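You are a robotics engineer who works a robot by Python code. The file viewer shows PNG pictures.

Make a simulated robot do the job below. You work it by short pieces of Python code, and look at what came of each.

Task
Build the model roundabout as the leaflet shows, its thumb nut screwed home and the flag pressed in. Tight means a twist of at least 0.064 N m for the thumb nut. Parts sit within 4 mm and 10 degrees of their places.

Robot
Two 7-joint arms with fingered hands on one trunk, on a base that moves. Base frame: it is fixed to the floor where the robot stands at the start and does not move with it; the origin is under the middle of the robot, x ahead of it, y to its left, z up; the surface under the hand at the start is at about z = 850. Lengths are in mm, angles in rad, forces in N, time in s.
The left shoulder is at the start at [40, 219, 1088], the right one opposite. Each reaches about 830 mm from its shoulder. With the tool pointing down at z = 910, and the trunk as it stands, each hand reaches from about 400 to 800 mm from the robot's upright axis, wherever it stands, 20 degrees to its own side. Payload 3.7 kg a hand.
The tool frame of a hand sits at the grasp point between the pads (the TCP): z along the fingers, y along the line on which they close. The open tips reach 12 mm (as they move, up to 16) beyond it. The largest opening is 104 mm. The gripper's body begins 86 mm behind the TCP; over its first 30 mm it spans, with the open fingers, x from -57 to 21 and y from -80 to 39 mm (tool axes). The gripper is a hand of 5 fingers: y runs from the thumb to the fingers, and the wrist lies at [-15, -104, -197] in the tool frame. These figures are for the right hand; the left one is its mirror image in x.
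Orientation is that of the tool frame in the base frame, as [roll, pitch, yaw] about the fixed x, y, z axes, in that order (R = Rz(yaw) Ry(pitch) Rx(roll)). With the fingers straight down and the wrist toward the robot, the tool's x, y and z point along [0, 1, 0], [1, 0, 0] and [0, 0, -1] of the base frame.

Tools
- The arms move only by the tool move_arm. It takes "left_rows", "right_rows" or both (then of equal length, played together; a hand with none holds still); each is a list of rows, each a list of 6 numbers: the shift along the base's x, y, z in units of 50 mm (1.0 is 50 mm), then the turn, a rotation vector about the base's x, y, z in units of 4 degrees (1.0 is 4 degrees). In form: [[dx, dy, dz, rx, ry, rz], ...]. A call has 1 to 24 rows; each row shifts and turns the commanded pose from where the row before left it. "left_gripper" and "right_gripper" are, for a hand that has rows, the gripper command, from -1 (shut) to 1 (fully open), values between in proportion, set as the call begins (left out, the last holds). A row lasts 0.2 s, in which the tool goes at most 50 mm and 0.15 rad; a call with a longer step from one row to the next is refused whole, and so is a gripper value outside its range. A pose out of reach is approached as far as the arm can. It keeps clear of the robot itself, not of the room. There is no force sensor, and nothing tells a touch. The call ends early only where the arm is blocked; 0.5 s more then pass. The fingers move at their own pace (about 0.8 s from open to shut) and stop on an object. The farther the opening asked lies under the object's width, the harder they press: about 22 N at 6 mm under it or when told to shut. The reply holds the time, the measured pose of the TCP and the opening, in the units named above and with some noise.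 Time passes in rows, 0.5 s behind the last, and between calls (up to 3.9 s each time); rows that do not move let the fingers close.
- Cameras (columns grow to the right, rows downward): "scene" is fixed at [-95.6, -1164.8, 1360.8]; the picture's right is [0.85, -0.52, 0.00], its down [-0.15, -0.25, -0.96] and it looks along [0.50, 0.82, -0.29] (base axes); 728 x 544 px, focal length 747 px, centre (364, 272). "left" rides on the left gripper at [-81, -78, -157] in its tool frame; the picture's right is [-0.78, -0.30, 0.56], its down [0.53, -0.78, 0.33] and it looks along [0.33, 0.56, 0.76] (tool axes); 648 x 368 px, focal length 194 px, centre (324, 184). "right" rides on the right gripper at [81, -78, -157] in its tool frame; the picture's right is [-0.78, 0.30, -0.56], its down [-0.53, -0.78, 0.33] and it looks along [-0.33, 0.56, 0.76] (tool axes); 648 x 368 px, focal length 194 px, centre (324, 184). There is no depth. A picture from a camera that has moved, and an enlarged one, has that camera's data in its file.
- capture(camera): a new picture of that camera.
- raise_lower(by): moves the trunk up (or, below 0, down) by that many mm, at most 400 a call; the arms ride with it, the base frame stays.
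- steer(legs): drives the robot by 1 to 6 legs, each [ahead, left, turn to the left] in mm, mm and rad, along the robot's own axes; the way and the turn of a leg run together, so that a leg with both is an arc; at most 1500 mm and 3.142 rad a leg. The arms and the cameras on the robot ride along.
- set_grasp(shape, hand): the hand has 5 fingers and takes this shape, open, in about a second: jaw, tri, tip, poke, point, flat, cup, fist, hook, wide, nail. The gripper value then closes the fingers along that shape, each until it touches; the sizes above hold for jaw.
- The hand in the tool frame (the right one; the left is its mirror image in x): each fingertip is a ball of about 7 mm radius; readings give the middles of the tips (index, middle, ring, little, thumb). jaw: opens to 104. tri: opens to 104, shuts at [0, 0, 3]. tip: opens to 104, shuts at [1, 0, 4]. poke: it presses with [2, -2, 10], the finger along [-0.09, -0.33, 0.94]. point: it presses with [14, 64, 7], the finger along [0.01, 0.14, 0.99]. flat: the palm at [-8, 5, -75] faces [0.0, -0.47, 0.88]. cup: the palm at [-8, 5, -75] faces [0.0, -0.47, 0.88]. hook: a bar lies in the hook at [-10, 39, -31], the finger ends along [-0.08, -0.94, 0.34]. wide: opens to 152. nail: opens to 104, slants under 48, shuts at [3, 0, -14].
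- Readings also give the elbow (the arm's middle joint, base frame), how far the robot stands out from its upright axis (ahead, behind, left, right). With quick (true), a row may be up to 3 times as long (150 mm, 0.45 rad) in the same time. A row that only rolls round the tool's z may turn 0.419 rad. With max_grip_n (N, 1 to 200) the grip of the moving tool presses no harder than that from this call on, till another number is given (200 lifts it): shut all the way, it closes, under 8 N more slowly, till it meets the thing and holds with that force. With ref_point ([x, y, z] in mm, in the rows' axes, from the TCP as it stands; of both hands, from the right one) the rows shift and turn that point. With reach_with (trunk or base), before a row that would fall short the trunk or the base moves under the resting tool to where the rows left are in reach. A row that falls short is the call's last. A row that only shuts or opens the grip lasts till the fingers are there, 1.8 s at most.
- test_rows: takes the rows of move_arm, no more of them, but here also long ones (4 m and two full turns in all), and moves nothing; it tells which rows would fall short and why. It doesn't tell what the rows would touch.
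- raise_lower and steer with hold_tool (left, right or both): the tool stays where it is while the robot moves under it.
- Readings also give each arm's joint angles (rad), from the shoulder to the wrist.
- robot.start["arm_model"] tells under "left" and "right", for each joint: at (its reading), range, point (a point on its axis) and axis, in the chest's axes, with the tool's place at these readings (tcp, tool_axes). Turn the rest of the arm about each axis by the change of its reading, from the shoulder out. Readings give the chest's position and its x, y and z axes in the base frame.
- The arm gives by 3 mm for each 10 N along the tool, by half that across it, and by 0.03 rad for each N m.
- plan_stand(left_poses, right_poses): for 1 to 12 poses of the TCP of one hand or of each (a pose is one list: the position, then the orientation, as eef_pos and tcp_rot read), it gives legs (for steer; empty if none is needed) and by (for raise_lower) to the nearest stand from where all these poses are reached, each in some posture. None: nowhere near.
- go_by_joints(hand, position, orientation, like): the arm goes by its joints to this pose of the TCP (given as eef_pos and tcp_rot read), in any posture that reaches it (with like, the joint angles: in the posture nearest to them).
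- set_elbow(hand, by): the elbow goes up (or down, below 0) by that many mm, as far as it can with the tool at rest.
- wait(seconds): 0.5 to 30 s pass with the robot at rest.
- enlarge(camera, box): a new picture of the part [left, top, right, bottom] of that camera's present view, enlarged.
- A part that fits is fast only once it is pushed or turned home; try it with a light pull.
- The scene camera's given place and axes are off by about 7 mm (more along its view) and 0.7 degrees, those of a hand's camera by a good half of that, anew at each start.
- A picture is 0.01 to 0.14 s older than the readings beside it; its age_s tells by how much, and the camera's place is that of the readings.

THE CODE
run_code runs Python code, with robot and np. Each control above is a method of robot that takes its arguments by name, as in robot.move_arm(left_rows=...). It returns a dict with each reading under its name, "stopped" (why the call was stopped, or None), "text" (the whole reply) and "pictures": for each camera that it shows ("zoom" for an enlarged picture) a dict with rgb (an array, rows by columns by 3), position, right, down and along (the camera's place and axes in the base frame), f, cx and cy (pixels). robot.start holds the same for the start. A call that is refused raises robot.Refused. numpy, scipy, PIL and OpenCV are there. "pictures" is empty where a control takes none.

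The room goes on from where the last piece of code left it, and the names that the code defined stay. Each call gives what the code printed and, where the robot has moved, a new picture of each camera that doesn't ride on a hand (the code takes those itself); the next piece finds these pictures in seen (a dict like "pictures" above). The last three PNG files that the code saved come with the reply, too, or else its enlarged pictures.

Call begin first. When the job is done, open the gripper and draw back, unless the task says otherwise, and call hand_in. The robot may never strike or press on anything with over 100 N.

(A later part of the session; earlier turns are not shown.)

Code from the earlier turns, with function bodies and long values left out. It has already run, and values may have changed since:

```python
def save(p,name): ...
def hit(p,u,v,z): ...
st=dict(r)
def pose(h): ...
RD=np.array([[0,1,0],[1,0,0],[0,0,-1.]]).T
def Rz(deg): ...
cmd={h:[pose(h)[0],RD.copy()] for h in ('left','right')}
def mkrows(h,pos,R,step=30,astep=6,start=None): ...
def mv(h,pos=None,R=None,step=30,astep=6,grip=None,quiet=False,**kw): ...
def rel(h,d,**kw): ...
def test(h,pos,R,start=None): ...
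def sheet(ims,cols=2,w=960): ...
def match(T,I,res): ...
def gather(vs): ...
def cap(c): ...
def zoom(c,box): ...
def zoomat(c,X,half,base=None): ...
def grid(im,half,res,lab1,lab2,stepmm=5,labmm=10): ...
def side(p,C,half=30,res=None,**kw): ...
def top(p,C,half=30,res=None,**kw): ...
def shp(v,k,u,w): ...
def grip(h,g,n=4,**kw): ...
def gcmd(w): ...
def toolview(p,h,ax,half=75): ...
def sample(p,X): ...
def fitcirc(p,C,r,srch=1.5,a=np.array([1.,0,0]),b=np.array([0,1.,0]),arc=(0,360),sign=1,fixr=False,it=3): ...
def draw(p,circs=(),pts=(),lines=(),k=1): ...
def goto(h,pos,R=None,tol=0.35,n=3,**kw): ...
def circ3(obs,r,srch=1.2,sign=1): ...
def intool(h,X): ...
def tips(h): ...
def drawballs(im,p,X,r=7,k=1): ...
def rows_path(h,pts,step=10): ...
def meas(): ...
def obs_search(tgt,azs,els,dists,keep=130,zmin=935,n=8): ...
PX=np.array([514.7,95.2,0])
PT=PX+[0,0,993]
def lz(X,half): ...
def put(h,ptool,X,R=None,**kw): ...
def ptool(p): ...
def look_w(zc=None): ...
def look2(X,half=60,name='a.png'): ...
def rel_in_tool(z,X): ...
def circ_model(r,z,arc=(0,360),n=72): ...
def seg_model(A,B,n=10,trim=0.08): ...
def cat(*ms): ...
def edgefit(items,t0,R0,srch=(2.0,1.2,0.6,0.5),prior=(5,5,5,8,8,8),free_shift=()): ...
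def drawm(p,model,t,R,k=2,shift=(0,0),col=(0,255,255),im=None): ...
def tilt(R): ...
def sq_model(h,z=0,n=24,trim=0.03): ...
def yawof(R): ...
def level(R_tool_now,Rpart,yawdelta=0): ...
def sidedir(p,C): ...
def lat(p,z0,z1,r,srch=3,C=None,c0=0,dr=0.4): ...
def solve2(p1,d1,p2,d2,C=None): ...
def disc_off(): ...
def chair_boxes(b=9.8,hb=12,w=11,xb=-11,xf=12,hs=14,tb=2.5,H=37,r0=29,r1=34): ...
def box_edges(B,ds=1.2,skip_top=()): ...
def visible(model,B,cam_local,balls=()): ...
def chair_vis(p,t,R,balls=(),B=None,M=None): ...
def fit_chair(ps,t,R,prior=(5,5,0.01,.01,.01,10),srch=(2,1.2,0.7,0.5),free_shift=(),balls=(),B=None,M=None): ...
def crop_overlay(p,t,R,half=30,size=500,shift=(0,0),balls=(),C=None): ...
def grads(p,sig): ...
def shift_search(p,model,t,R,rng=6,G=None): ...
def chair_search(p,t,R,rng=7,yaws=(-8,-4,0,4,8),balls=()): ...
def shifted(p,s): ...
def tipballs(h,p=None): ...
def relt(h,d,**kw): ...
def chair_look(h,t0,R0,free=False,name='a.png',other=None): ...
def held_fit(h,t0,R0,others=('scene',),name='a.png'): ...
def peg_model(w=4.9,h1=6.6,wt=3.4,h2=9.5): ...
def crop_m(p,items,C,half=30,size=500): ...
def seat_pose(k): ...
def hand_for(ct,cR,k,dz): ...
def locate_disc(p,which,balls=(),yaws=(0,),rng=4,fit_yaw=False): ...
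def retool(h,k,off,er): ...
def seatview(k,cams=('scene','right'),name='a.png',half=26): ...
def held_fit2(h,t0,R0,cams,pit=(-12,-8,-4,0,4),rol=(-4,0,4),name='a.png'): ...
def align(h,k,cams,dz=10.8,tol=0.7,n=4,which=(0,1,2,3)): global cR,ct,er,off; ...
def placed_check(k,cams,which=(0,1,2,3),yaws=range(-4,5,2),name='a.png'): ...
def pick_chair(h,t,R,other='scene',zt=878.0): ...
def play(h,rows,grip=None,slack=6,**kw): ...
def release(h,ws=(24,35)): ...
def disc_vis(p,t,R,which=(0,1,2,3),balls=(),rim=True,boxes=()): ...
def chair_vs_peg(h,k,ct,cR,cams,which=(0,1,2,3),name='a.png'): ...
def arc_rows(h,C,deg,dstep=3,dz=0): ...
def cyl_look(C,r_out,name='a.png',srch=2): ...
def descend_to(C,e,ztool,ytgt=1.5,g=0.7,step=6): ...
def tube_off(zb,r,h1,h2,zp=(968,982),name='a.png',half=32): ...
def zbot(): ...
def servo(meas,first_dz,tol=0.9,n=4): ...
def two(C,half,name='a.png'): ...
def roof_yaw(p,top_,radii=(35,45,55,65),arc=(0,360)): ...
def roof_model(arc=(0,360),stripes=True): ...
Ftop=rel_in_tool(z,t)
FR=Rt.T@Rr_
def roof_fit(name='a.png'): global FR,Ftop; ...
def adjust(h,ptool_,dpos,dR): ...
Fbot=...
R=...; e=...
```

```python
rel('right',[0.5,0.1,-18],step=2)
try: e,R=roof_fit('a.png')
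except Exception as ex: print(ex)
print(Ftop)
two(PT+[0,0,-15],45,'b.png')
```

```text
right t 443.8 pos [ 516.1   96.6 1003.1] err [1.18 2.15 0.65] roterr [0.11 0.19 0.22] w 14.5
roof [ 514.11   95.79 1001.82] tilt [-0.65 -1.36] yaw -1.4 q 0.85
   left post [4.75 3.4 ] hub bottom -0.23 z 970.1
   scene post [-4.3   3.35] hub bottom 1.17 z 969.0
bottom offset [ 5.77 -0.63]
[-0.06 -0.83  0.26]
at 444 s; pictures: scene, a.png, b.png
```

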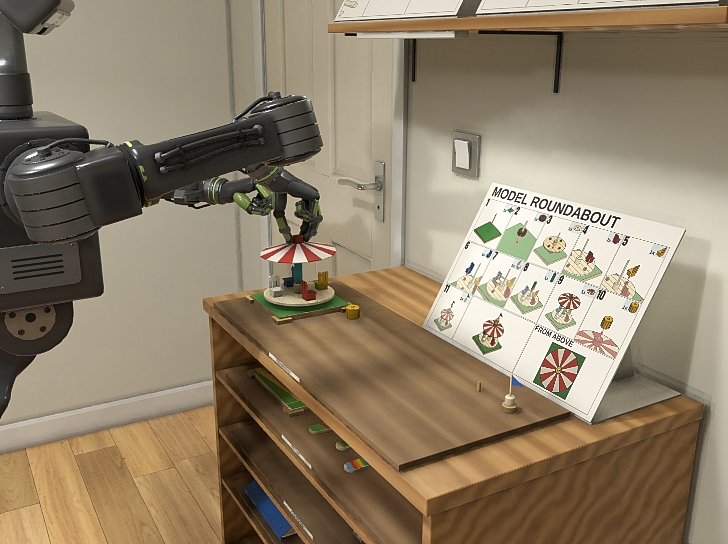

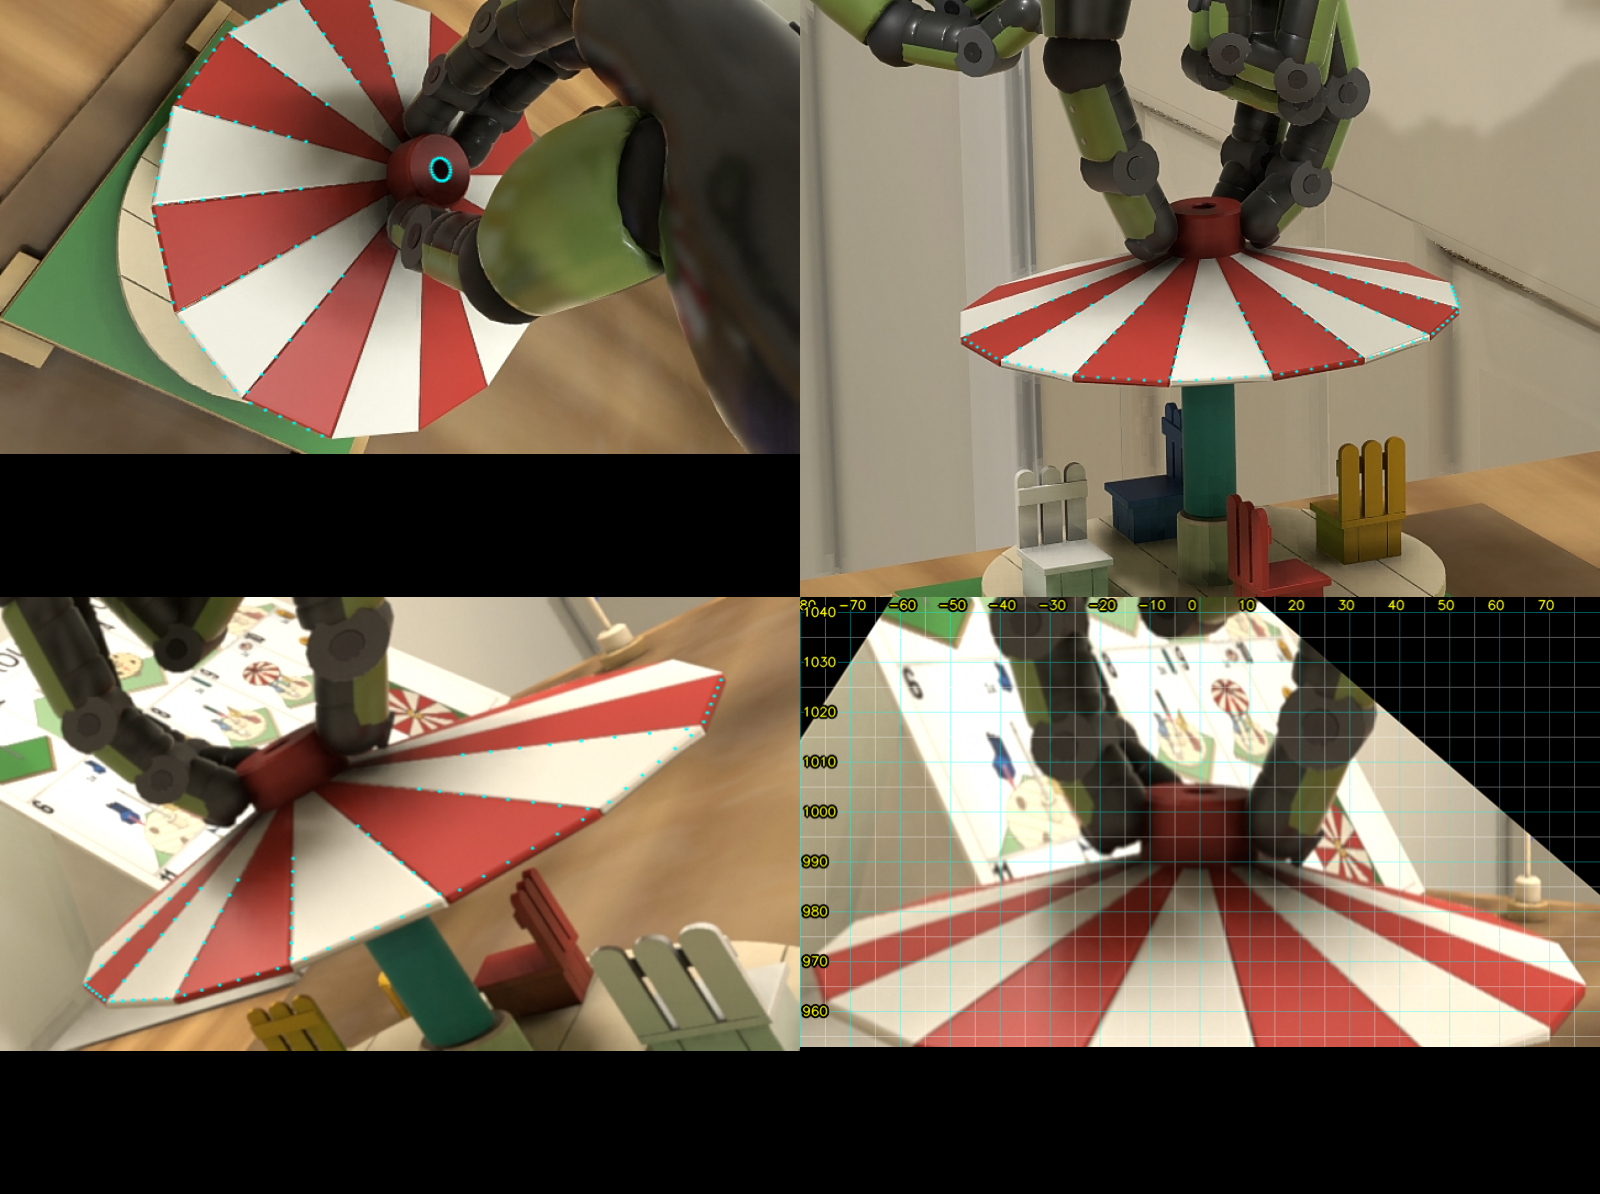

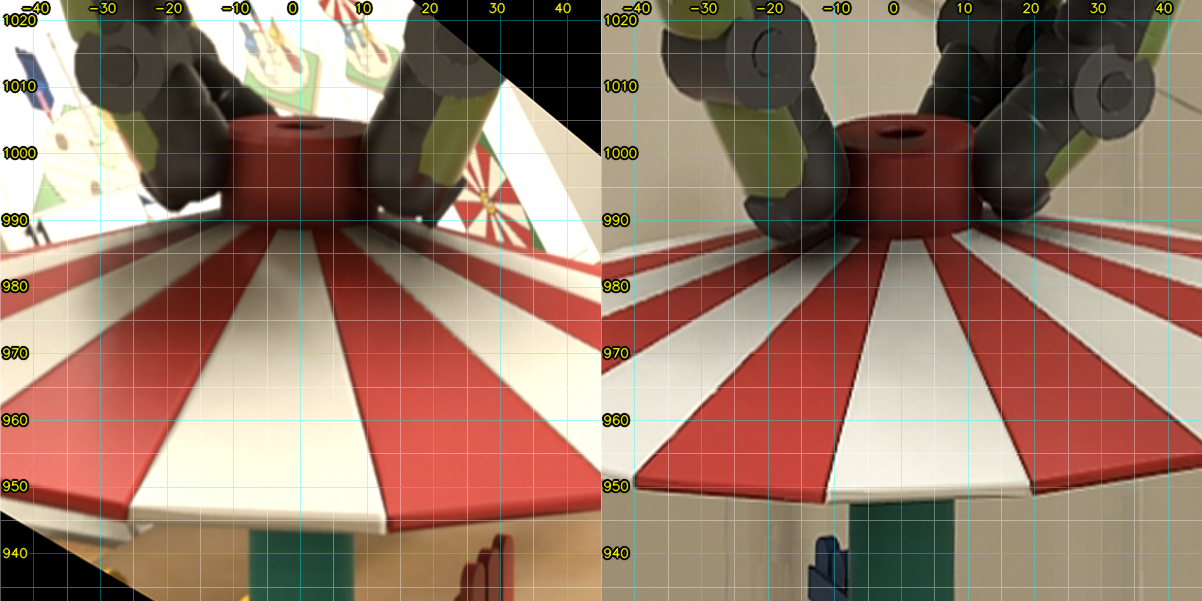

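```python
rel('right',[-0.3,-0.2,-16.5],step=1.5)
two(PT+[0,0,-15],45,'a.png')
z=zoomat('right',PT,40); save(z,'b.png')
```

```text
right t 446.5 pos [515.1  96.7 986.5] err [0.48 2.45 0.55] roterr [0.05 0.08 0.22] w 14.9
at 447 s; pictures: scene, a.png, b.png
```

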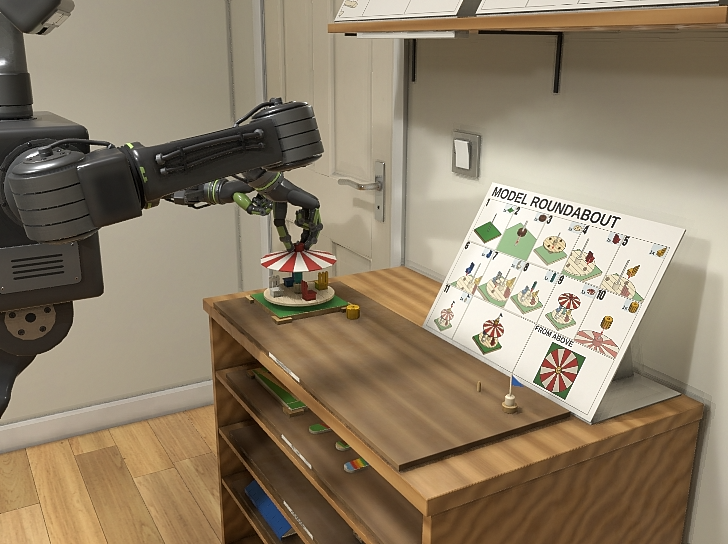

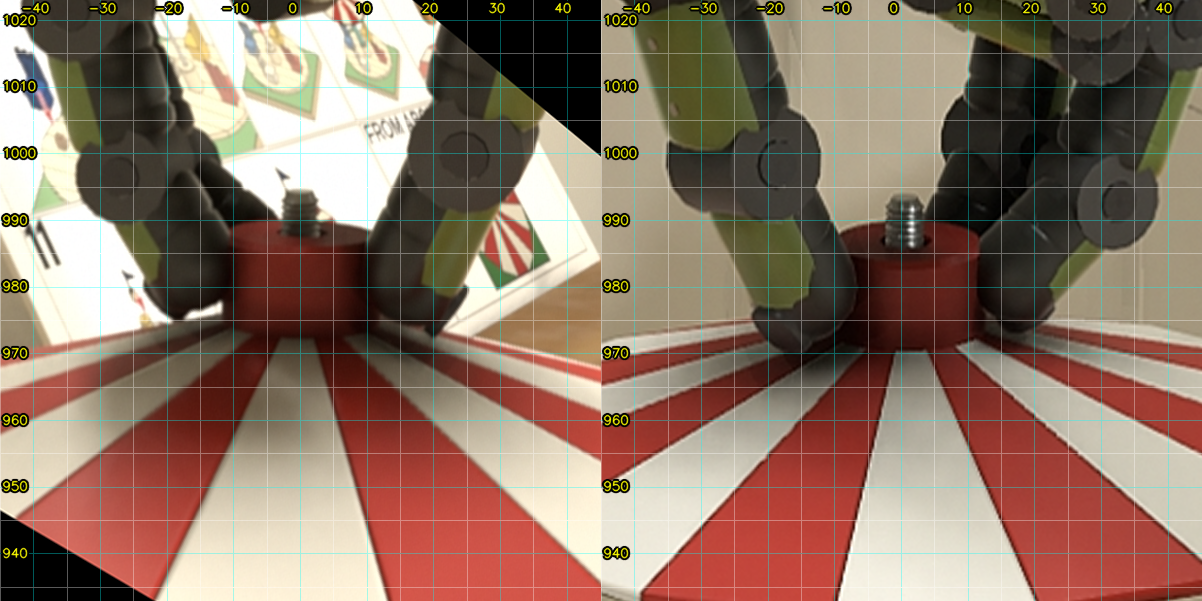

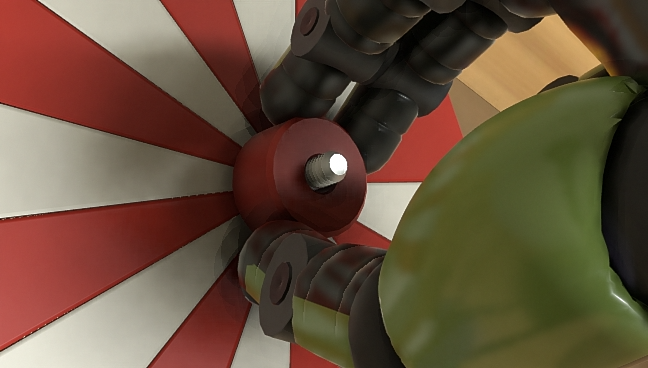

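```python
rel('right',[0,0,-1.5],step=1)
two(PT+[0,0,-5],25,'a.png')
release('right',(26,38))
rel('right',[0,0,45],step=8)
two(PT+[0,0,-5],25,'b.png')
RT=np.array([PX[0],PX[1],986.5])
z=zoomat('right',RT-[0,0,15],85); s=zoomat('scene',RT-[0,0,35],90)
print(roof_yaw(z,RT,arc=(0,180)),roof_yaw(s,RT,arc=(180,330)))
save(sheet([z['rgb'],s['rgb']],2,800),'c.png')
```

```text
right t 447.4 pos [514.9  94.8 984.8] err [0.28 0.55 0.35] roterr [-0.    0.08  0.22] w 13.4
38.8 [[8.5, 25.8, 4.4], [-9.6, 25.8, 3.4], [-24.9, -6.6, -55.5], [-35.7, -8.3, -62.0], [-0.1, -27.3, 2.0]]
right t 450.8 pos [ 516.4   96.2 1030.6] err [1.78 1.95 1.15] roterr [-0.    0.08  0.22] w 39.2
(np.float64(-3.59314156919394), np.float64(0.9585267774535724)) (np.float64(-4.740761712820917), np.float64(0.9698318947533825))
at 451 s; pictures: scene, a.png, b.png, c.png
```

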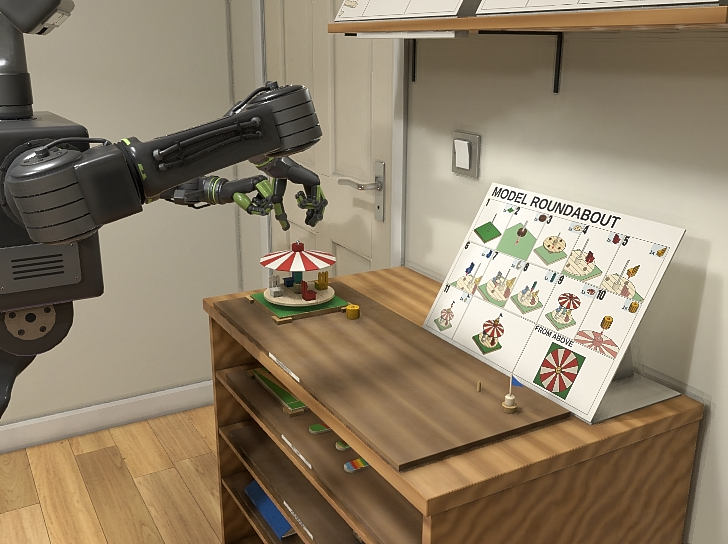

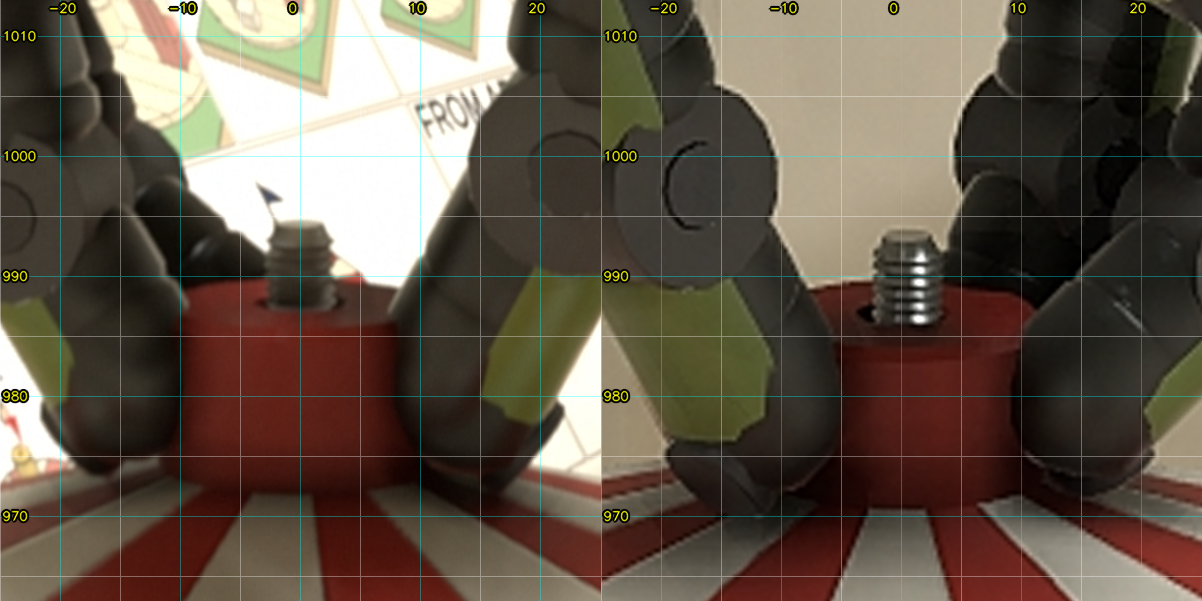

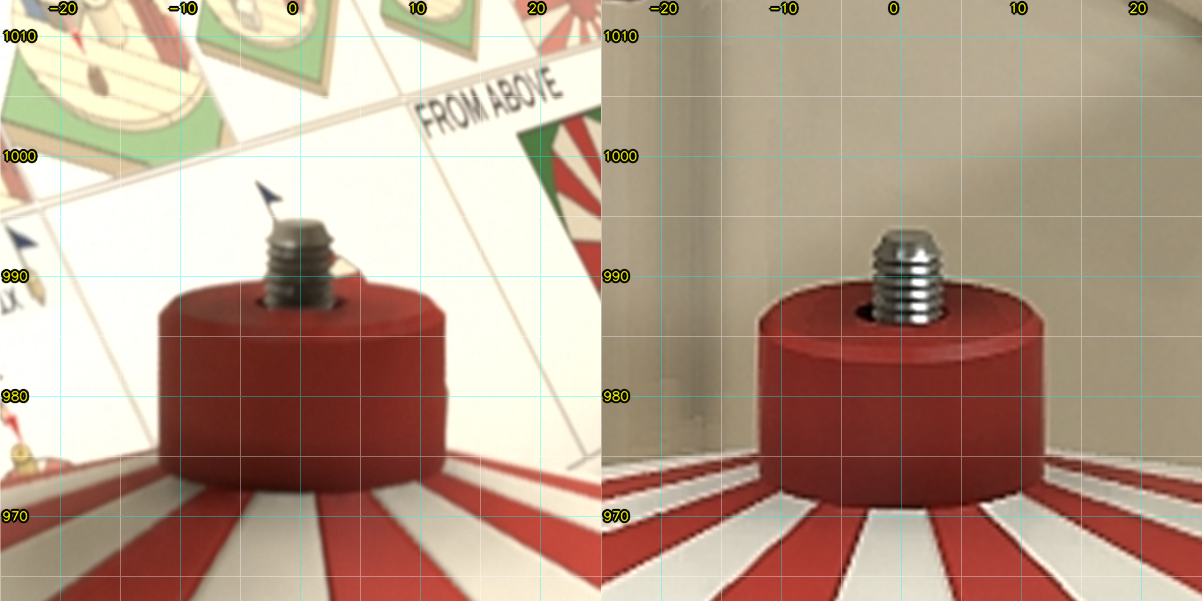

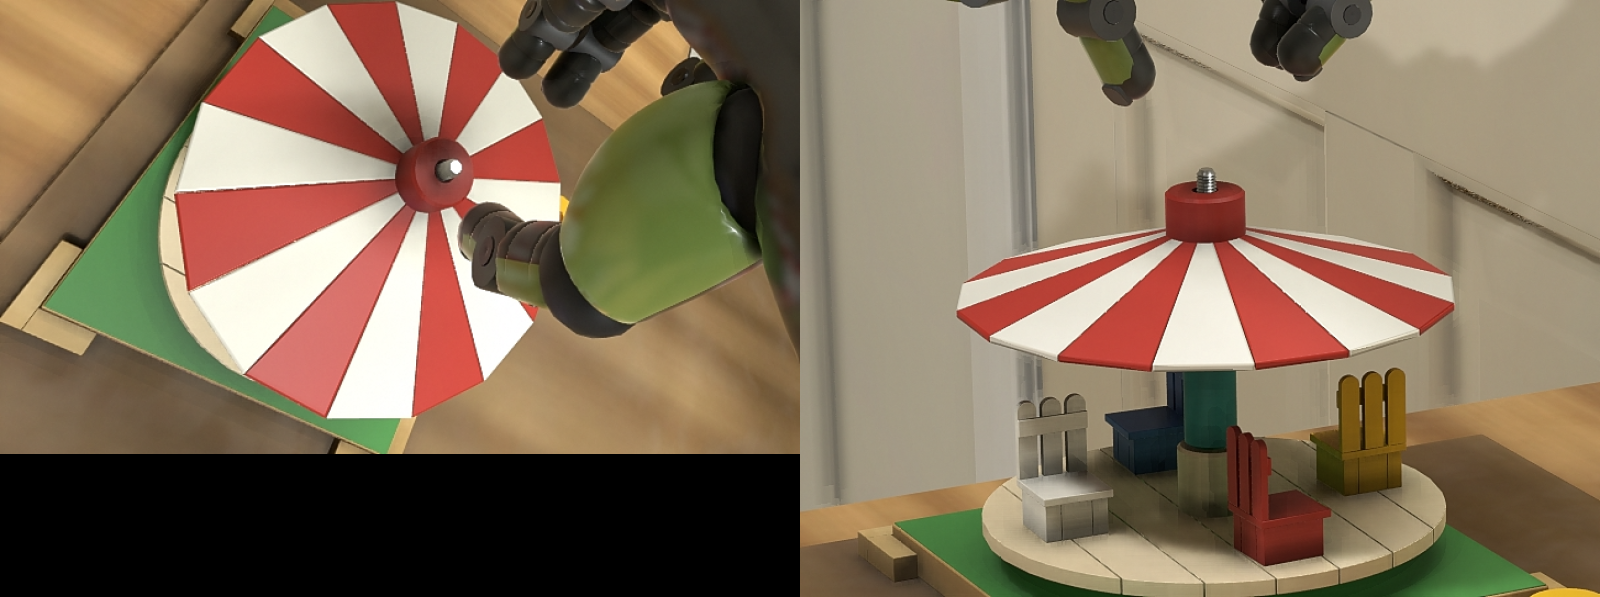

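```python
a=zoom('scene',[570,280,650,370]); b=zoom('scene',[425,285,525,365]); NUT=np.array([570.9,-20.8,882.3]); c=zoomat('scene',NUT-[0,0,11],30)
save(sheet([a['rgb'],b['rgb'],c['rgb']],2,800),'a.png')
mv('right',[cmd['right'][0][0],cmd['right'][0][1],1045],RD,step=10)
print(test('right',[NUT[0]+5,NUT[1]-10,1000],RD))
mv('right',[NUT[0],NUT[1],1045],RD)
z=zoomat('right',NUT,120); save(z,'b.png')
print(st['right_joint angles'],st['right_elbow'] if 'right_elbow' in st else list(st))
```

```text
right t 451.7 pos [ 515.9   95.4 1047. ] err [1.28 1.15 2.  ] roterr [-0.11  0.26  0.07] w 39.2
every row is in reach
right fingertips at the last pose, as now bent (base frame): [[602.0, -20.0, 996.0], [602.0, -38.0, 997.0], [569.0, -54.0, 1055.0], [568.0, -65.0, 1062.0], [549.0, -29.0, 998.0]]
right t 453.1 pos [ 572.   -19.  1045.3] err [1.1 1.8 0.3] roterr [-0.    0.26  0.13] w 39.0
[1.82, 0.321, -1.707, 1.534, -1.946, 1.307, -1.855] [337.3, -300.0, 1256.2]
at 453 s; pictures: scene, a.png, b.png
```

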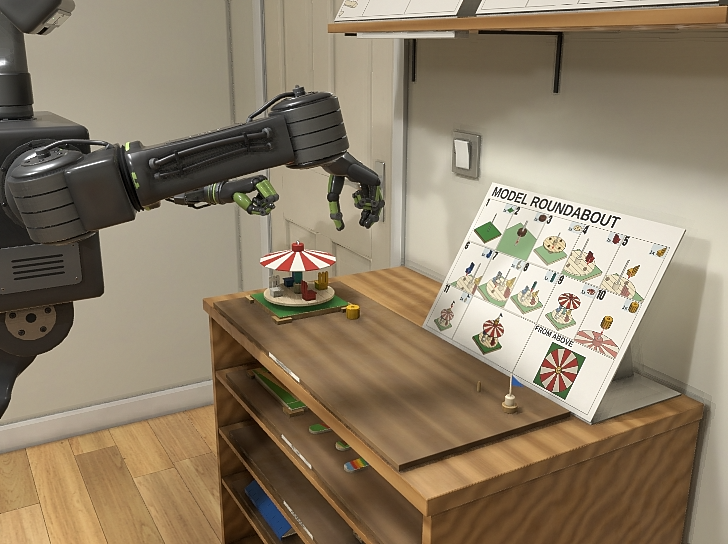

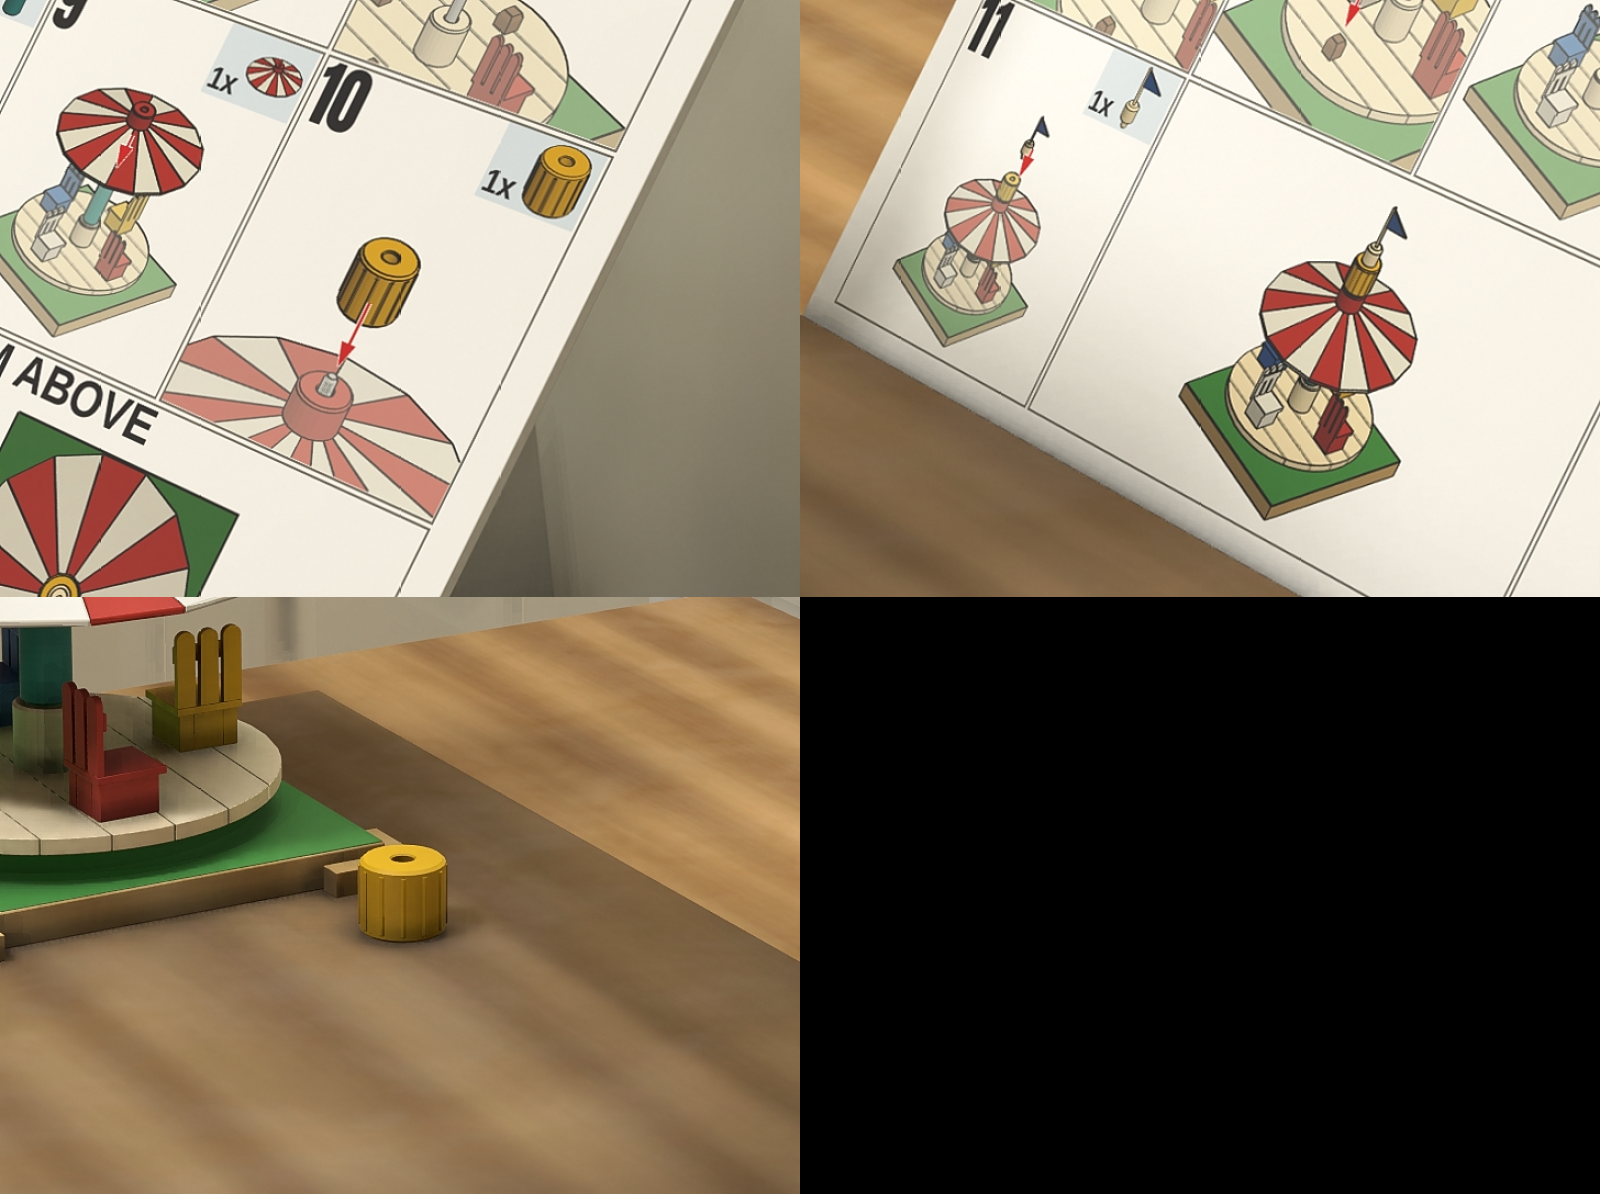

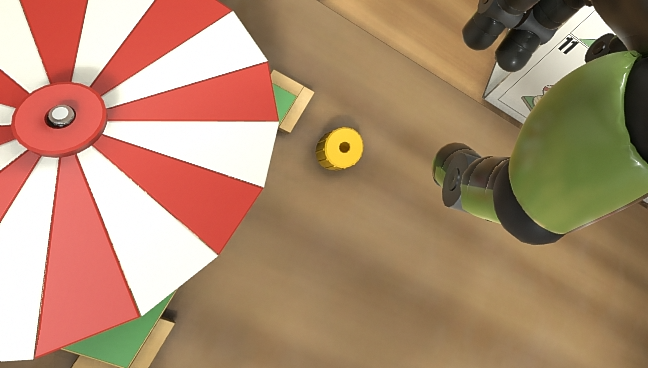

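```python
P0=np.array([PX[0],PX[1],1010.])
def yawtest(P0,y0,y1):
    rows,_,_=mkrows('right',P0,Rz(y0)@RD,60,15)
    n0=len(rows); n=int(abs(y1-y0)/10)
    rows+= [[0,0,0,0,0,np.sign(y1-y0)*2.5]]*n
    r=robot.test_rows(right_rows=rows[:24]); print(n0,len(rows),r['text'][:700])
yawtest(P0,0,140); yawtest(P0,0,-120)
print(robot.start['arm_model']['right'])
```

```text
3 17 right hand would fall short: row 10, 11, 12, 13, 14, 15, 16, 17 (row 10: joint 7 at its end (1 is at the shoulder); short by 1.0 mm and 0.14 rad; no clear posture reaches the last pose from here; it does with the base 100.0 mm ahead and 0.0 to the left; it does with the tool turned by [0.401, -0.332, 0.0] rad about the base axes; with reach_with the robot looks for a place from which the rows are in reach)
right fingertips at the last pose, as now bent (base frame): [[490.0, 107.0, 1006.0], [501.0, 120.0, 1007.0], [537.0, 111.0, 1065.0], [545.0, 119.0, 1072.0], [536.0, 79.0, 1008.0]]
3 15 right hand would fall short: row 10, 11, 12, 13, 14, 15 (row 10: joint 2, 6 at its end (1 is at the shoulder); short by 1.0 mm and 0.052 rad; no clear posture reaches the last pose from here; it does with the base 71.0 mm ahead and 71.0 to the left; it does with the tool turned by [0.454, -0.262, 0.0] rad about the base axes; with reach_with the robot looks for a place from which the rows are in reach)
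right fingertips at the last pose, as now bent (base frame): [[510.0, 70.0, 1006.0], [495.0, 79.0, 1007.0], [497.0, 115.0, 1065.0], [488.0, 122.0, 1072.0], [529.0, 120.0, 1008.0]]
{'at': [1.75475, 0.83479, -0.84055, 1.55299, -1.90293, 1.92335, -2.59653], 'range': [[-1.15192, 2.96706], [-0.40143, 2.56563], [-2.56563, 2.56563], [0.03491, 2.51327], [-2.86234, 2.86234], [-2.00713, 2.00713], [-3.00197, 3.00197]], 'point': [[37.9, -149.5, 0.8], [37.9, -218.1, 0.9], [100.7, -288.6, 12.8], [255.6, -443.1, 55.6], [309.0, -412.4, 129.0], [394.8, -315.3, 280.2], [428.1, -315.4, 236.3]], 'axis': [[0.0, -1.0, 0.001], [0.1848, -0.001, -0.9828], [0.6598, -0.741, 0.1248], [-0.6236, -0.4472, 0.6412], [0.431, 0.4876, 0.7593], [-0.4132, 0.8547, -0.3143], [0.604, -0.001, -0.797]], 'slides': [False, False, False, False, False, False, False], 'tcp': [499.8, -300.6, 83.2], 'tool_axes': [[0.0, 1.0, -0.0013], [1.0, 0.0, 0.0027], [0.0027, -0.0013, -1.0]]}
at 453 s; pictures: scene
```

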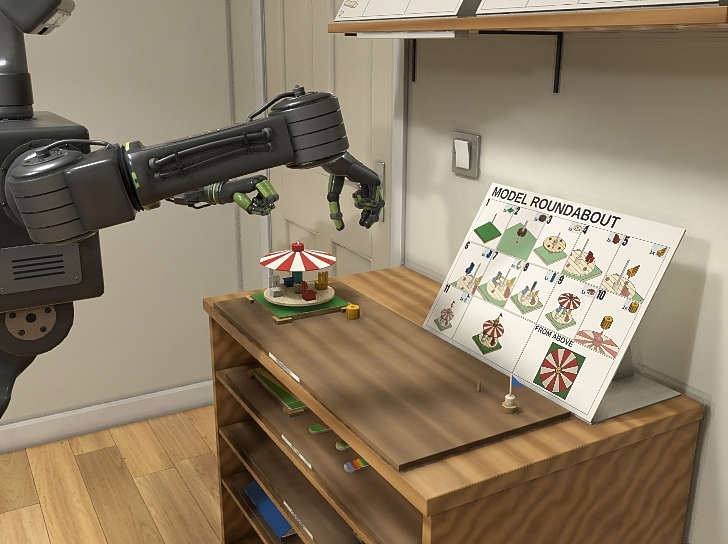

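```python
RN=Rz(40)@RD
print(test('right',[NUT[0],NUT[1],880],RN)[:200])
mv('right',[NUT[0],NUT[1],1030],RN)
grip('right',gcmd(44),1)
mv('right',[NUT[0],NUT[1],935],RN,step=20)
C,e,inl=cyl_look(NUT,11.8,'a.png',srch=4)
save(cap('right'),'b.png')
```

```text
every row is in reach
right fingertips at the last pose, as now bent (base frame): [[586.0, 4.0, 876.0], [597.0, -9.0, 877.0], [582.0, -43.0, 935.0], [589.0, -52.0, 942.0], [551.0, -37.0, 878.0]]
right t 454.8 pos [ 572.7  -19.4 1030.7] err [1.8 1.4 0.7] roterr [-0.04 -0.22  0.18] w 39.0
right t 456.9 pos [572.7 -20.1 934.9] err [ 1.8  0.7 -0.1] roterr [-0.02  0.02  0.  ] w 44.1
top [570.04 -22.31 882.3 ] 0.84 outer [570.58 -22.04 882.3 ] 0.41 in tool [ 0.2  -3.06 52.53]
at 457 s; pictures: scene, a.png, b.png
```

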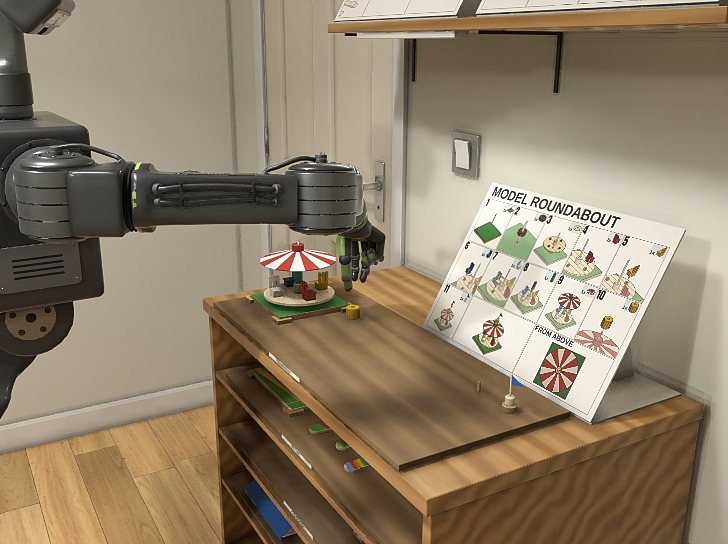

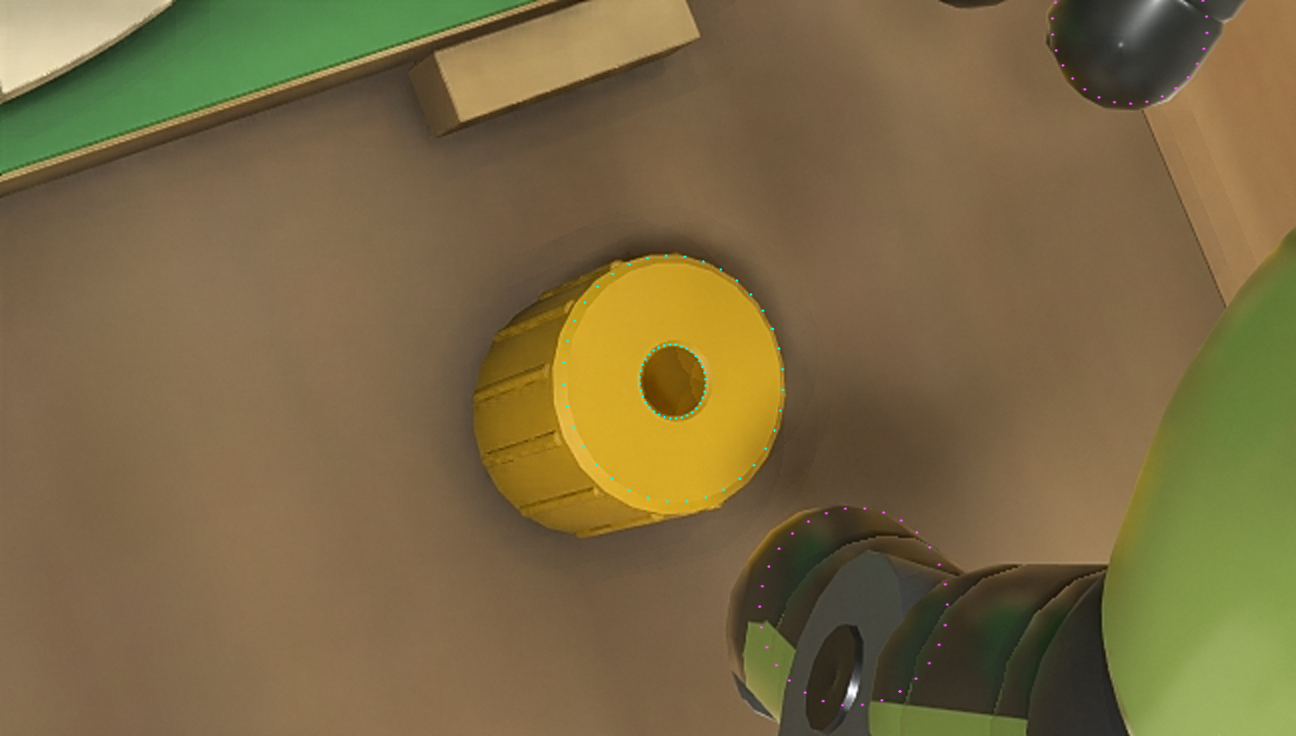

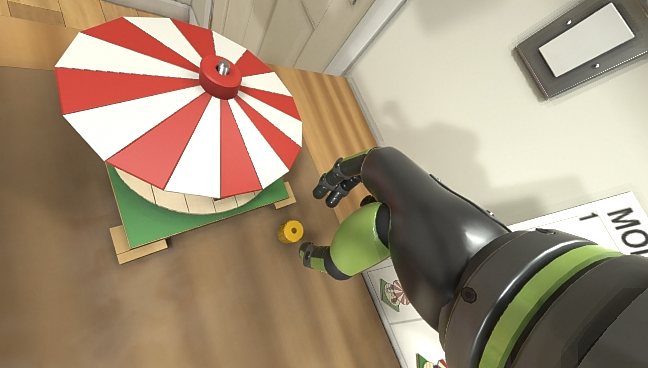

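```python
z=zoomat('right',NUT,35)
print([hit(z,u/2,v/2,860.3) for u,v in [(438,137),(700,42)]])
grip('right',gcmd(38),1)
descend_to(C,e,18,ytgt=0.5,g=0.9,step=10)
C,e,inl=cyl_look(C,12.3,'a.png',srch=3)
print(st['right_fingertips'],[b[0] for b in tipballs('right',cap('right'))])
save(cap('right'),'b.png')
```

```text
[array([567.16,   9.95, 860.3 ]), array([600.7 ,   9.35, 860.3 ])]
right t 458.9 pos [569.1 -20.8 900.9] err [0.77 1.92 0.43] roterr [-0.11 -0.05 -0.05] w 35.6
top [570.33 -21.83 882.3 ] 0.77 outer [570.19 -21.74 882.3 ] 0.86 in tool [-0.92  0.71 19.32]
[[7.6, 26.1, 3.7], [-8.8, 24.6, 4.3], [-24.4, -7.0, -55.0], [-36.2, -7.9, -61.9], [0.1, -27.3, 2.7]] [array([584.34,   1.02, 897.89]), array([593.71, -12.52, 897.3 ]), array([548.2 , -39.  , 898.94])]
at 459 s; pictures: scene, a.png, b.png
```

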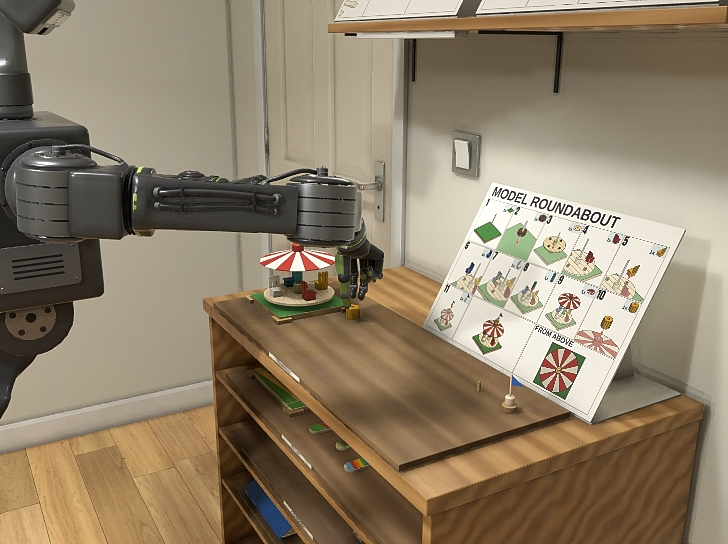

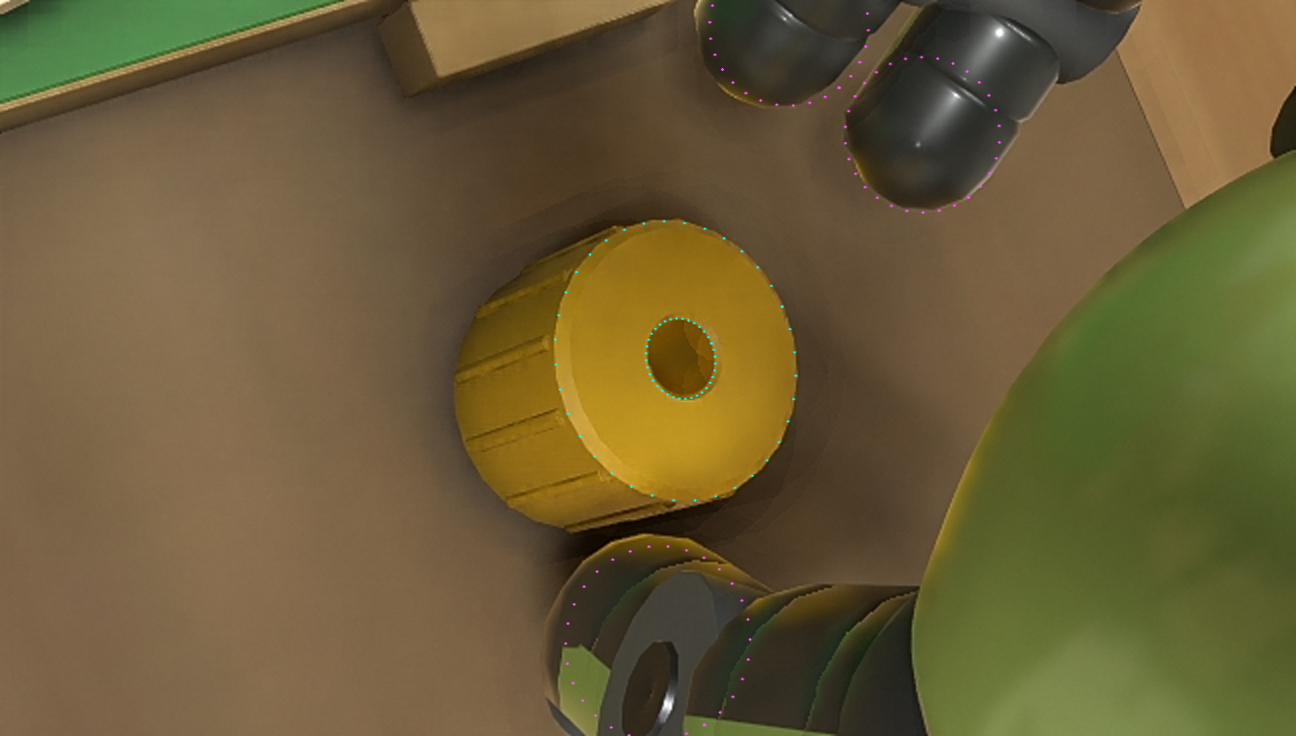

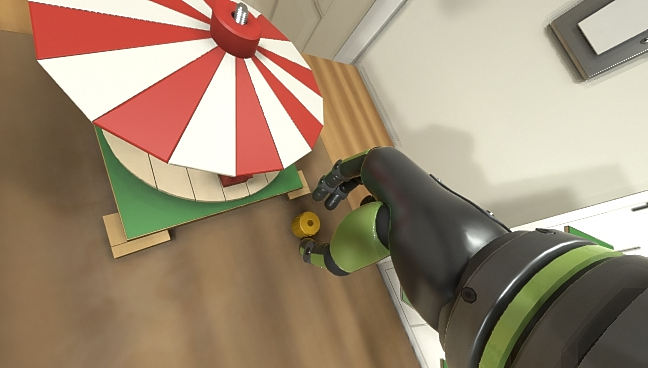

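```python
grip('right',gcmd(32),1)
descend_to(C,e,4,ytgt=0.3,g=0.6,step=4)
C,e,inl=cyl_look(C,12.3,'a.png',srch=3)
descend_to(C,e,-3.3,ytgt=0.3,g=0.6,step=3)
C,e,inl=cyl_look(C,12.3,'b.png',srch=3)
print(st['right_fingertips'])
s=zoomat('scene',C-[0,0,5],35); save(s,'c.png')
```

```text
right t 460.8 pos [568.7 -22.5 885.9] err [-0.17  0.48  0.74] roterr [ 0.02 -0.03 -0.05] w 31.9
top [568.99 -21.77 882.3 ] 0.79 outer [568.74 -21.68 882.3 ] 0.7 in tool [0.63 1.01 3.31]
right t 461.8 pos [570.7 -20.6 878.5] err [ 1.75  1.82 -0.04] roterr [ 0.02 -0.03 -0.05] w 31.9
top [571.21 -22.57 882.3 ] 0.8 outer [570.91 -22.68 882.3 ] 0.52 in tool [-0.79  1.73 -1.79]
[[8.8, 23.8, 3.4], [-9.0, 23.1, 3.8], [-24.8, -7.0, -55.8], [-36.2, -7.4, -61.8], [-0.1, -22.9, 2.4]]
at 462 s; pictures: scene, a.png, b.png, c.png
```

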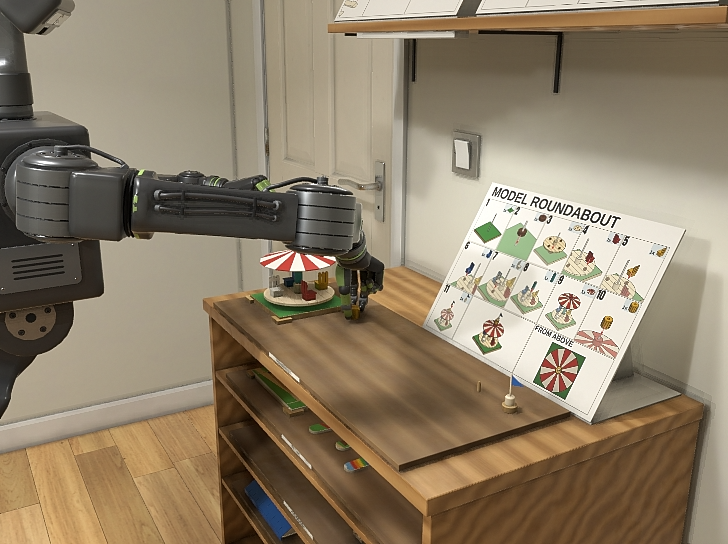

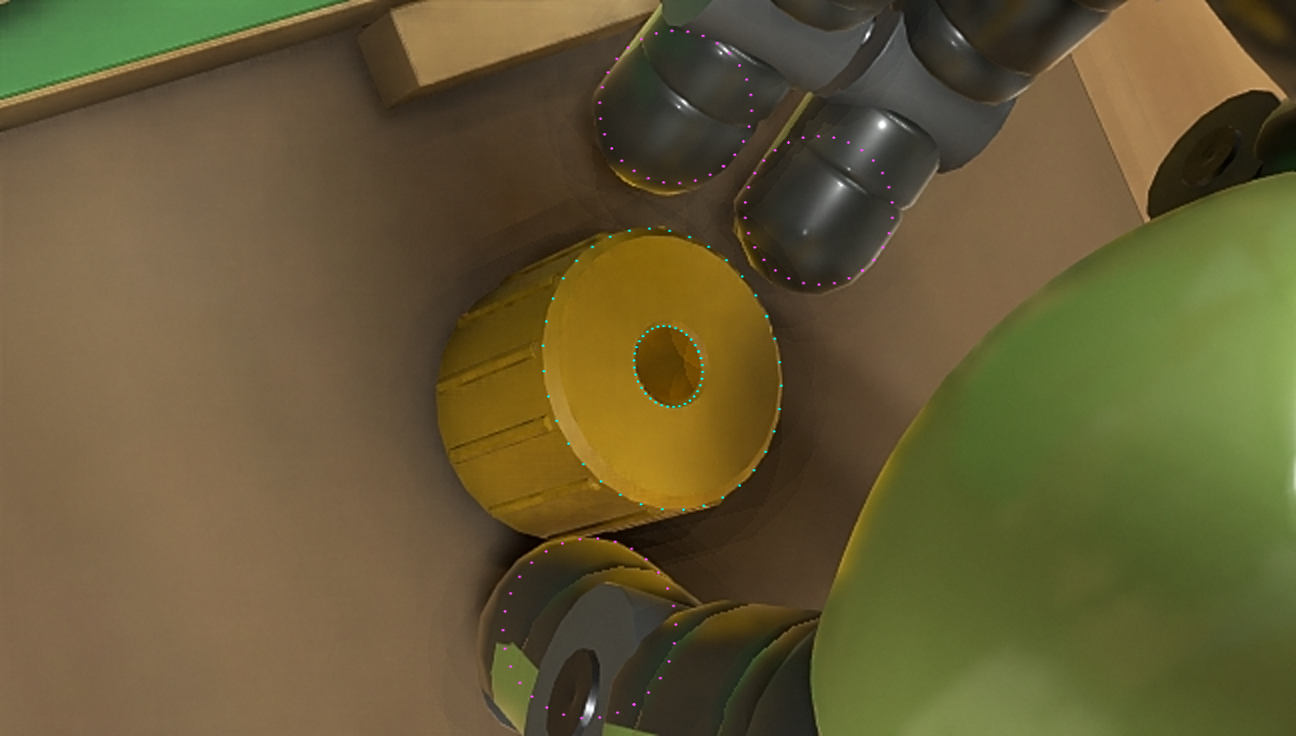

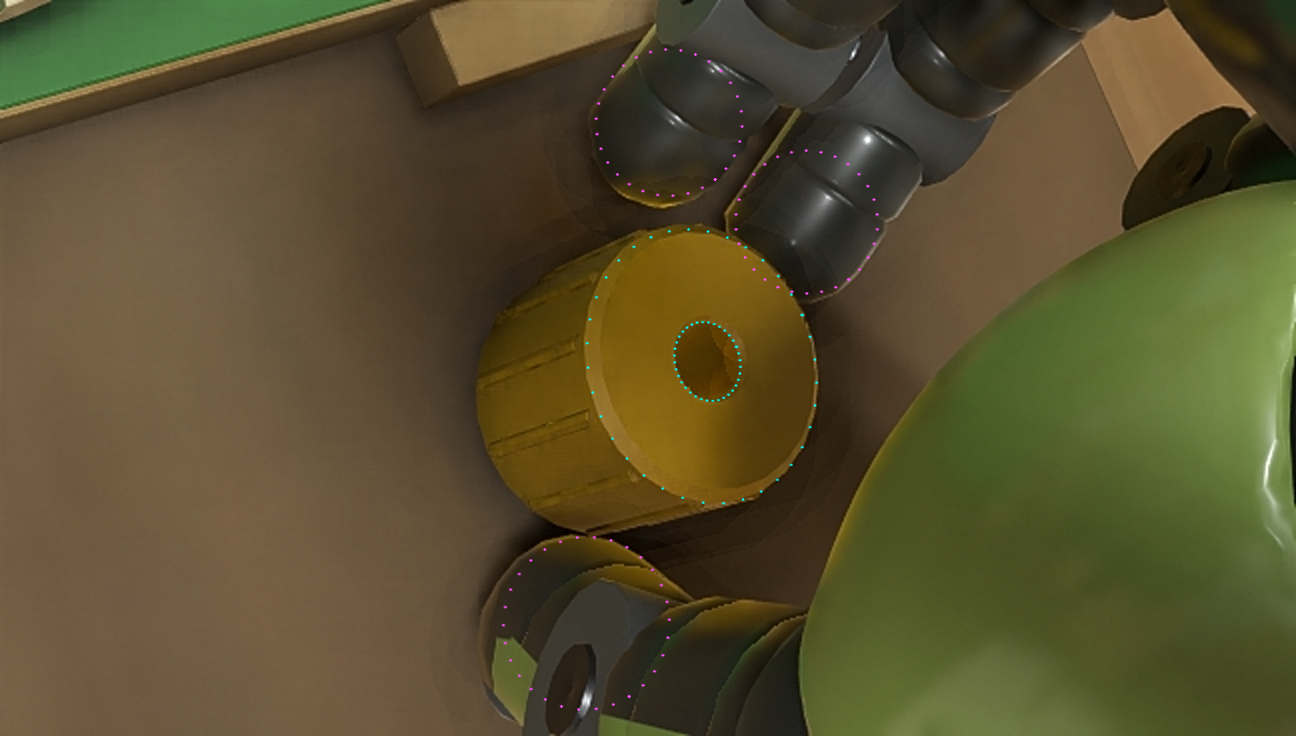

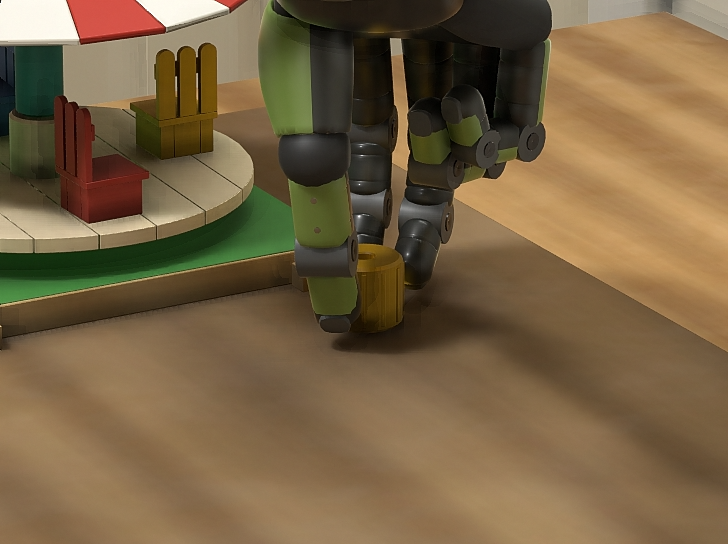

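```python
grip('right',-1,5,max_grip_n=7)
print(st['right_grip_width'],st['right_fingertips'])
C,e,inl=cyl_look(C,12.3,'a.png',srch=3)
rel('right',[0,0,20],step=5)
s=zoomat('scene',C+[0,0,15],35); z=zoomat('right',C+[0,0,15],35); save(sheet([s['rgb'],z['rgb']],2,800),'b.png')
print(st['right_grip_width'],st['right_fingertips'])
```

```text
18.8 [[9.8, 16.2, 2.8], [-8.8, 14.1, 4.1], [-25.0, -7.1, -63.3], [-36.0, -6.8, -67.4], [0.1, -17.8, 3.2]]
top [569.73 -23.35 882.3 ] 0.76 outer [569.32 -23.32 882.3 ] 0.69 in tool [-0.56  0.14 -1.59]
right t 465.0 pos [569.9 -20.3 898.2] err [ 0.95  2.12 -0.34] roterr [-0.07 -0.1  -0.05] w 20.1
20.1 [[8.9, 15.1, 2.7], [-8.8, 14.1, 4.1], [-25.5, -3.9, -66.2], [-36.8, -4.8, -70.0], [-0.2, -18.1, 2.2]]
at 465 s; pictures: scene, a.png, b.png
```

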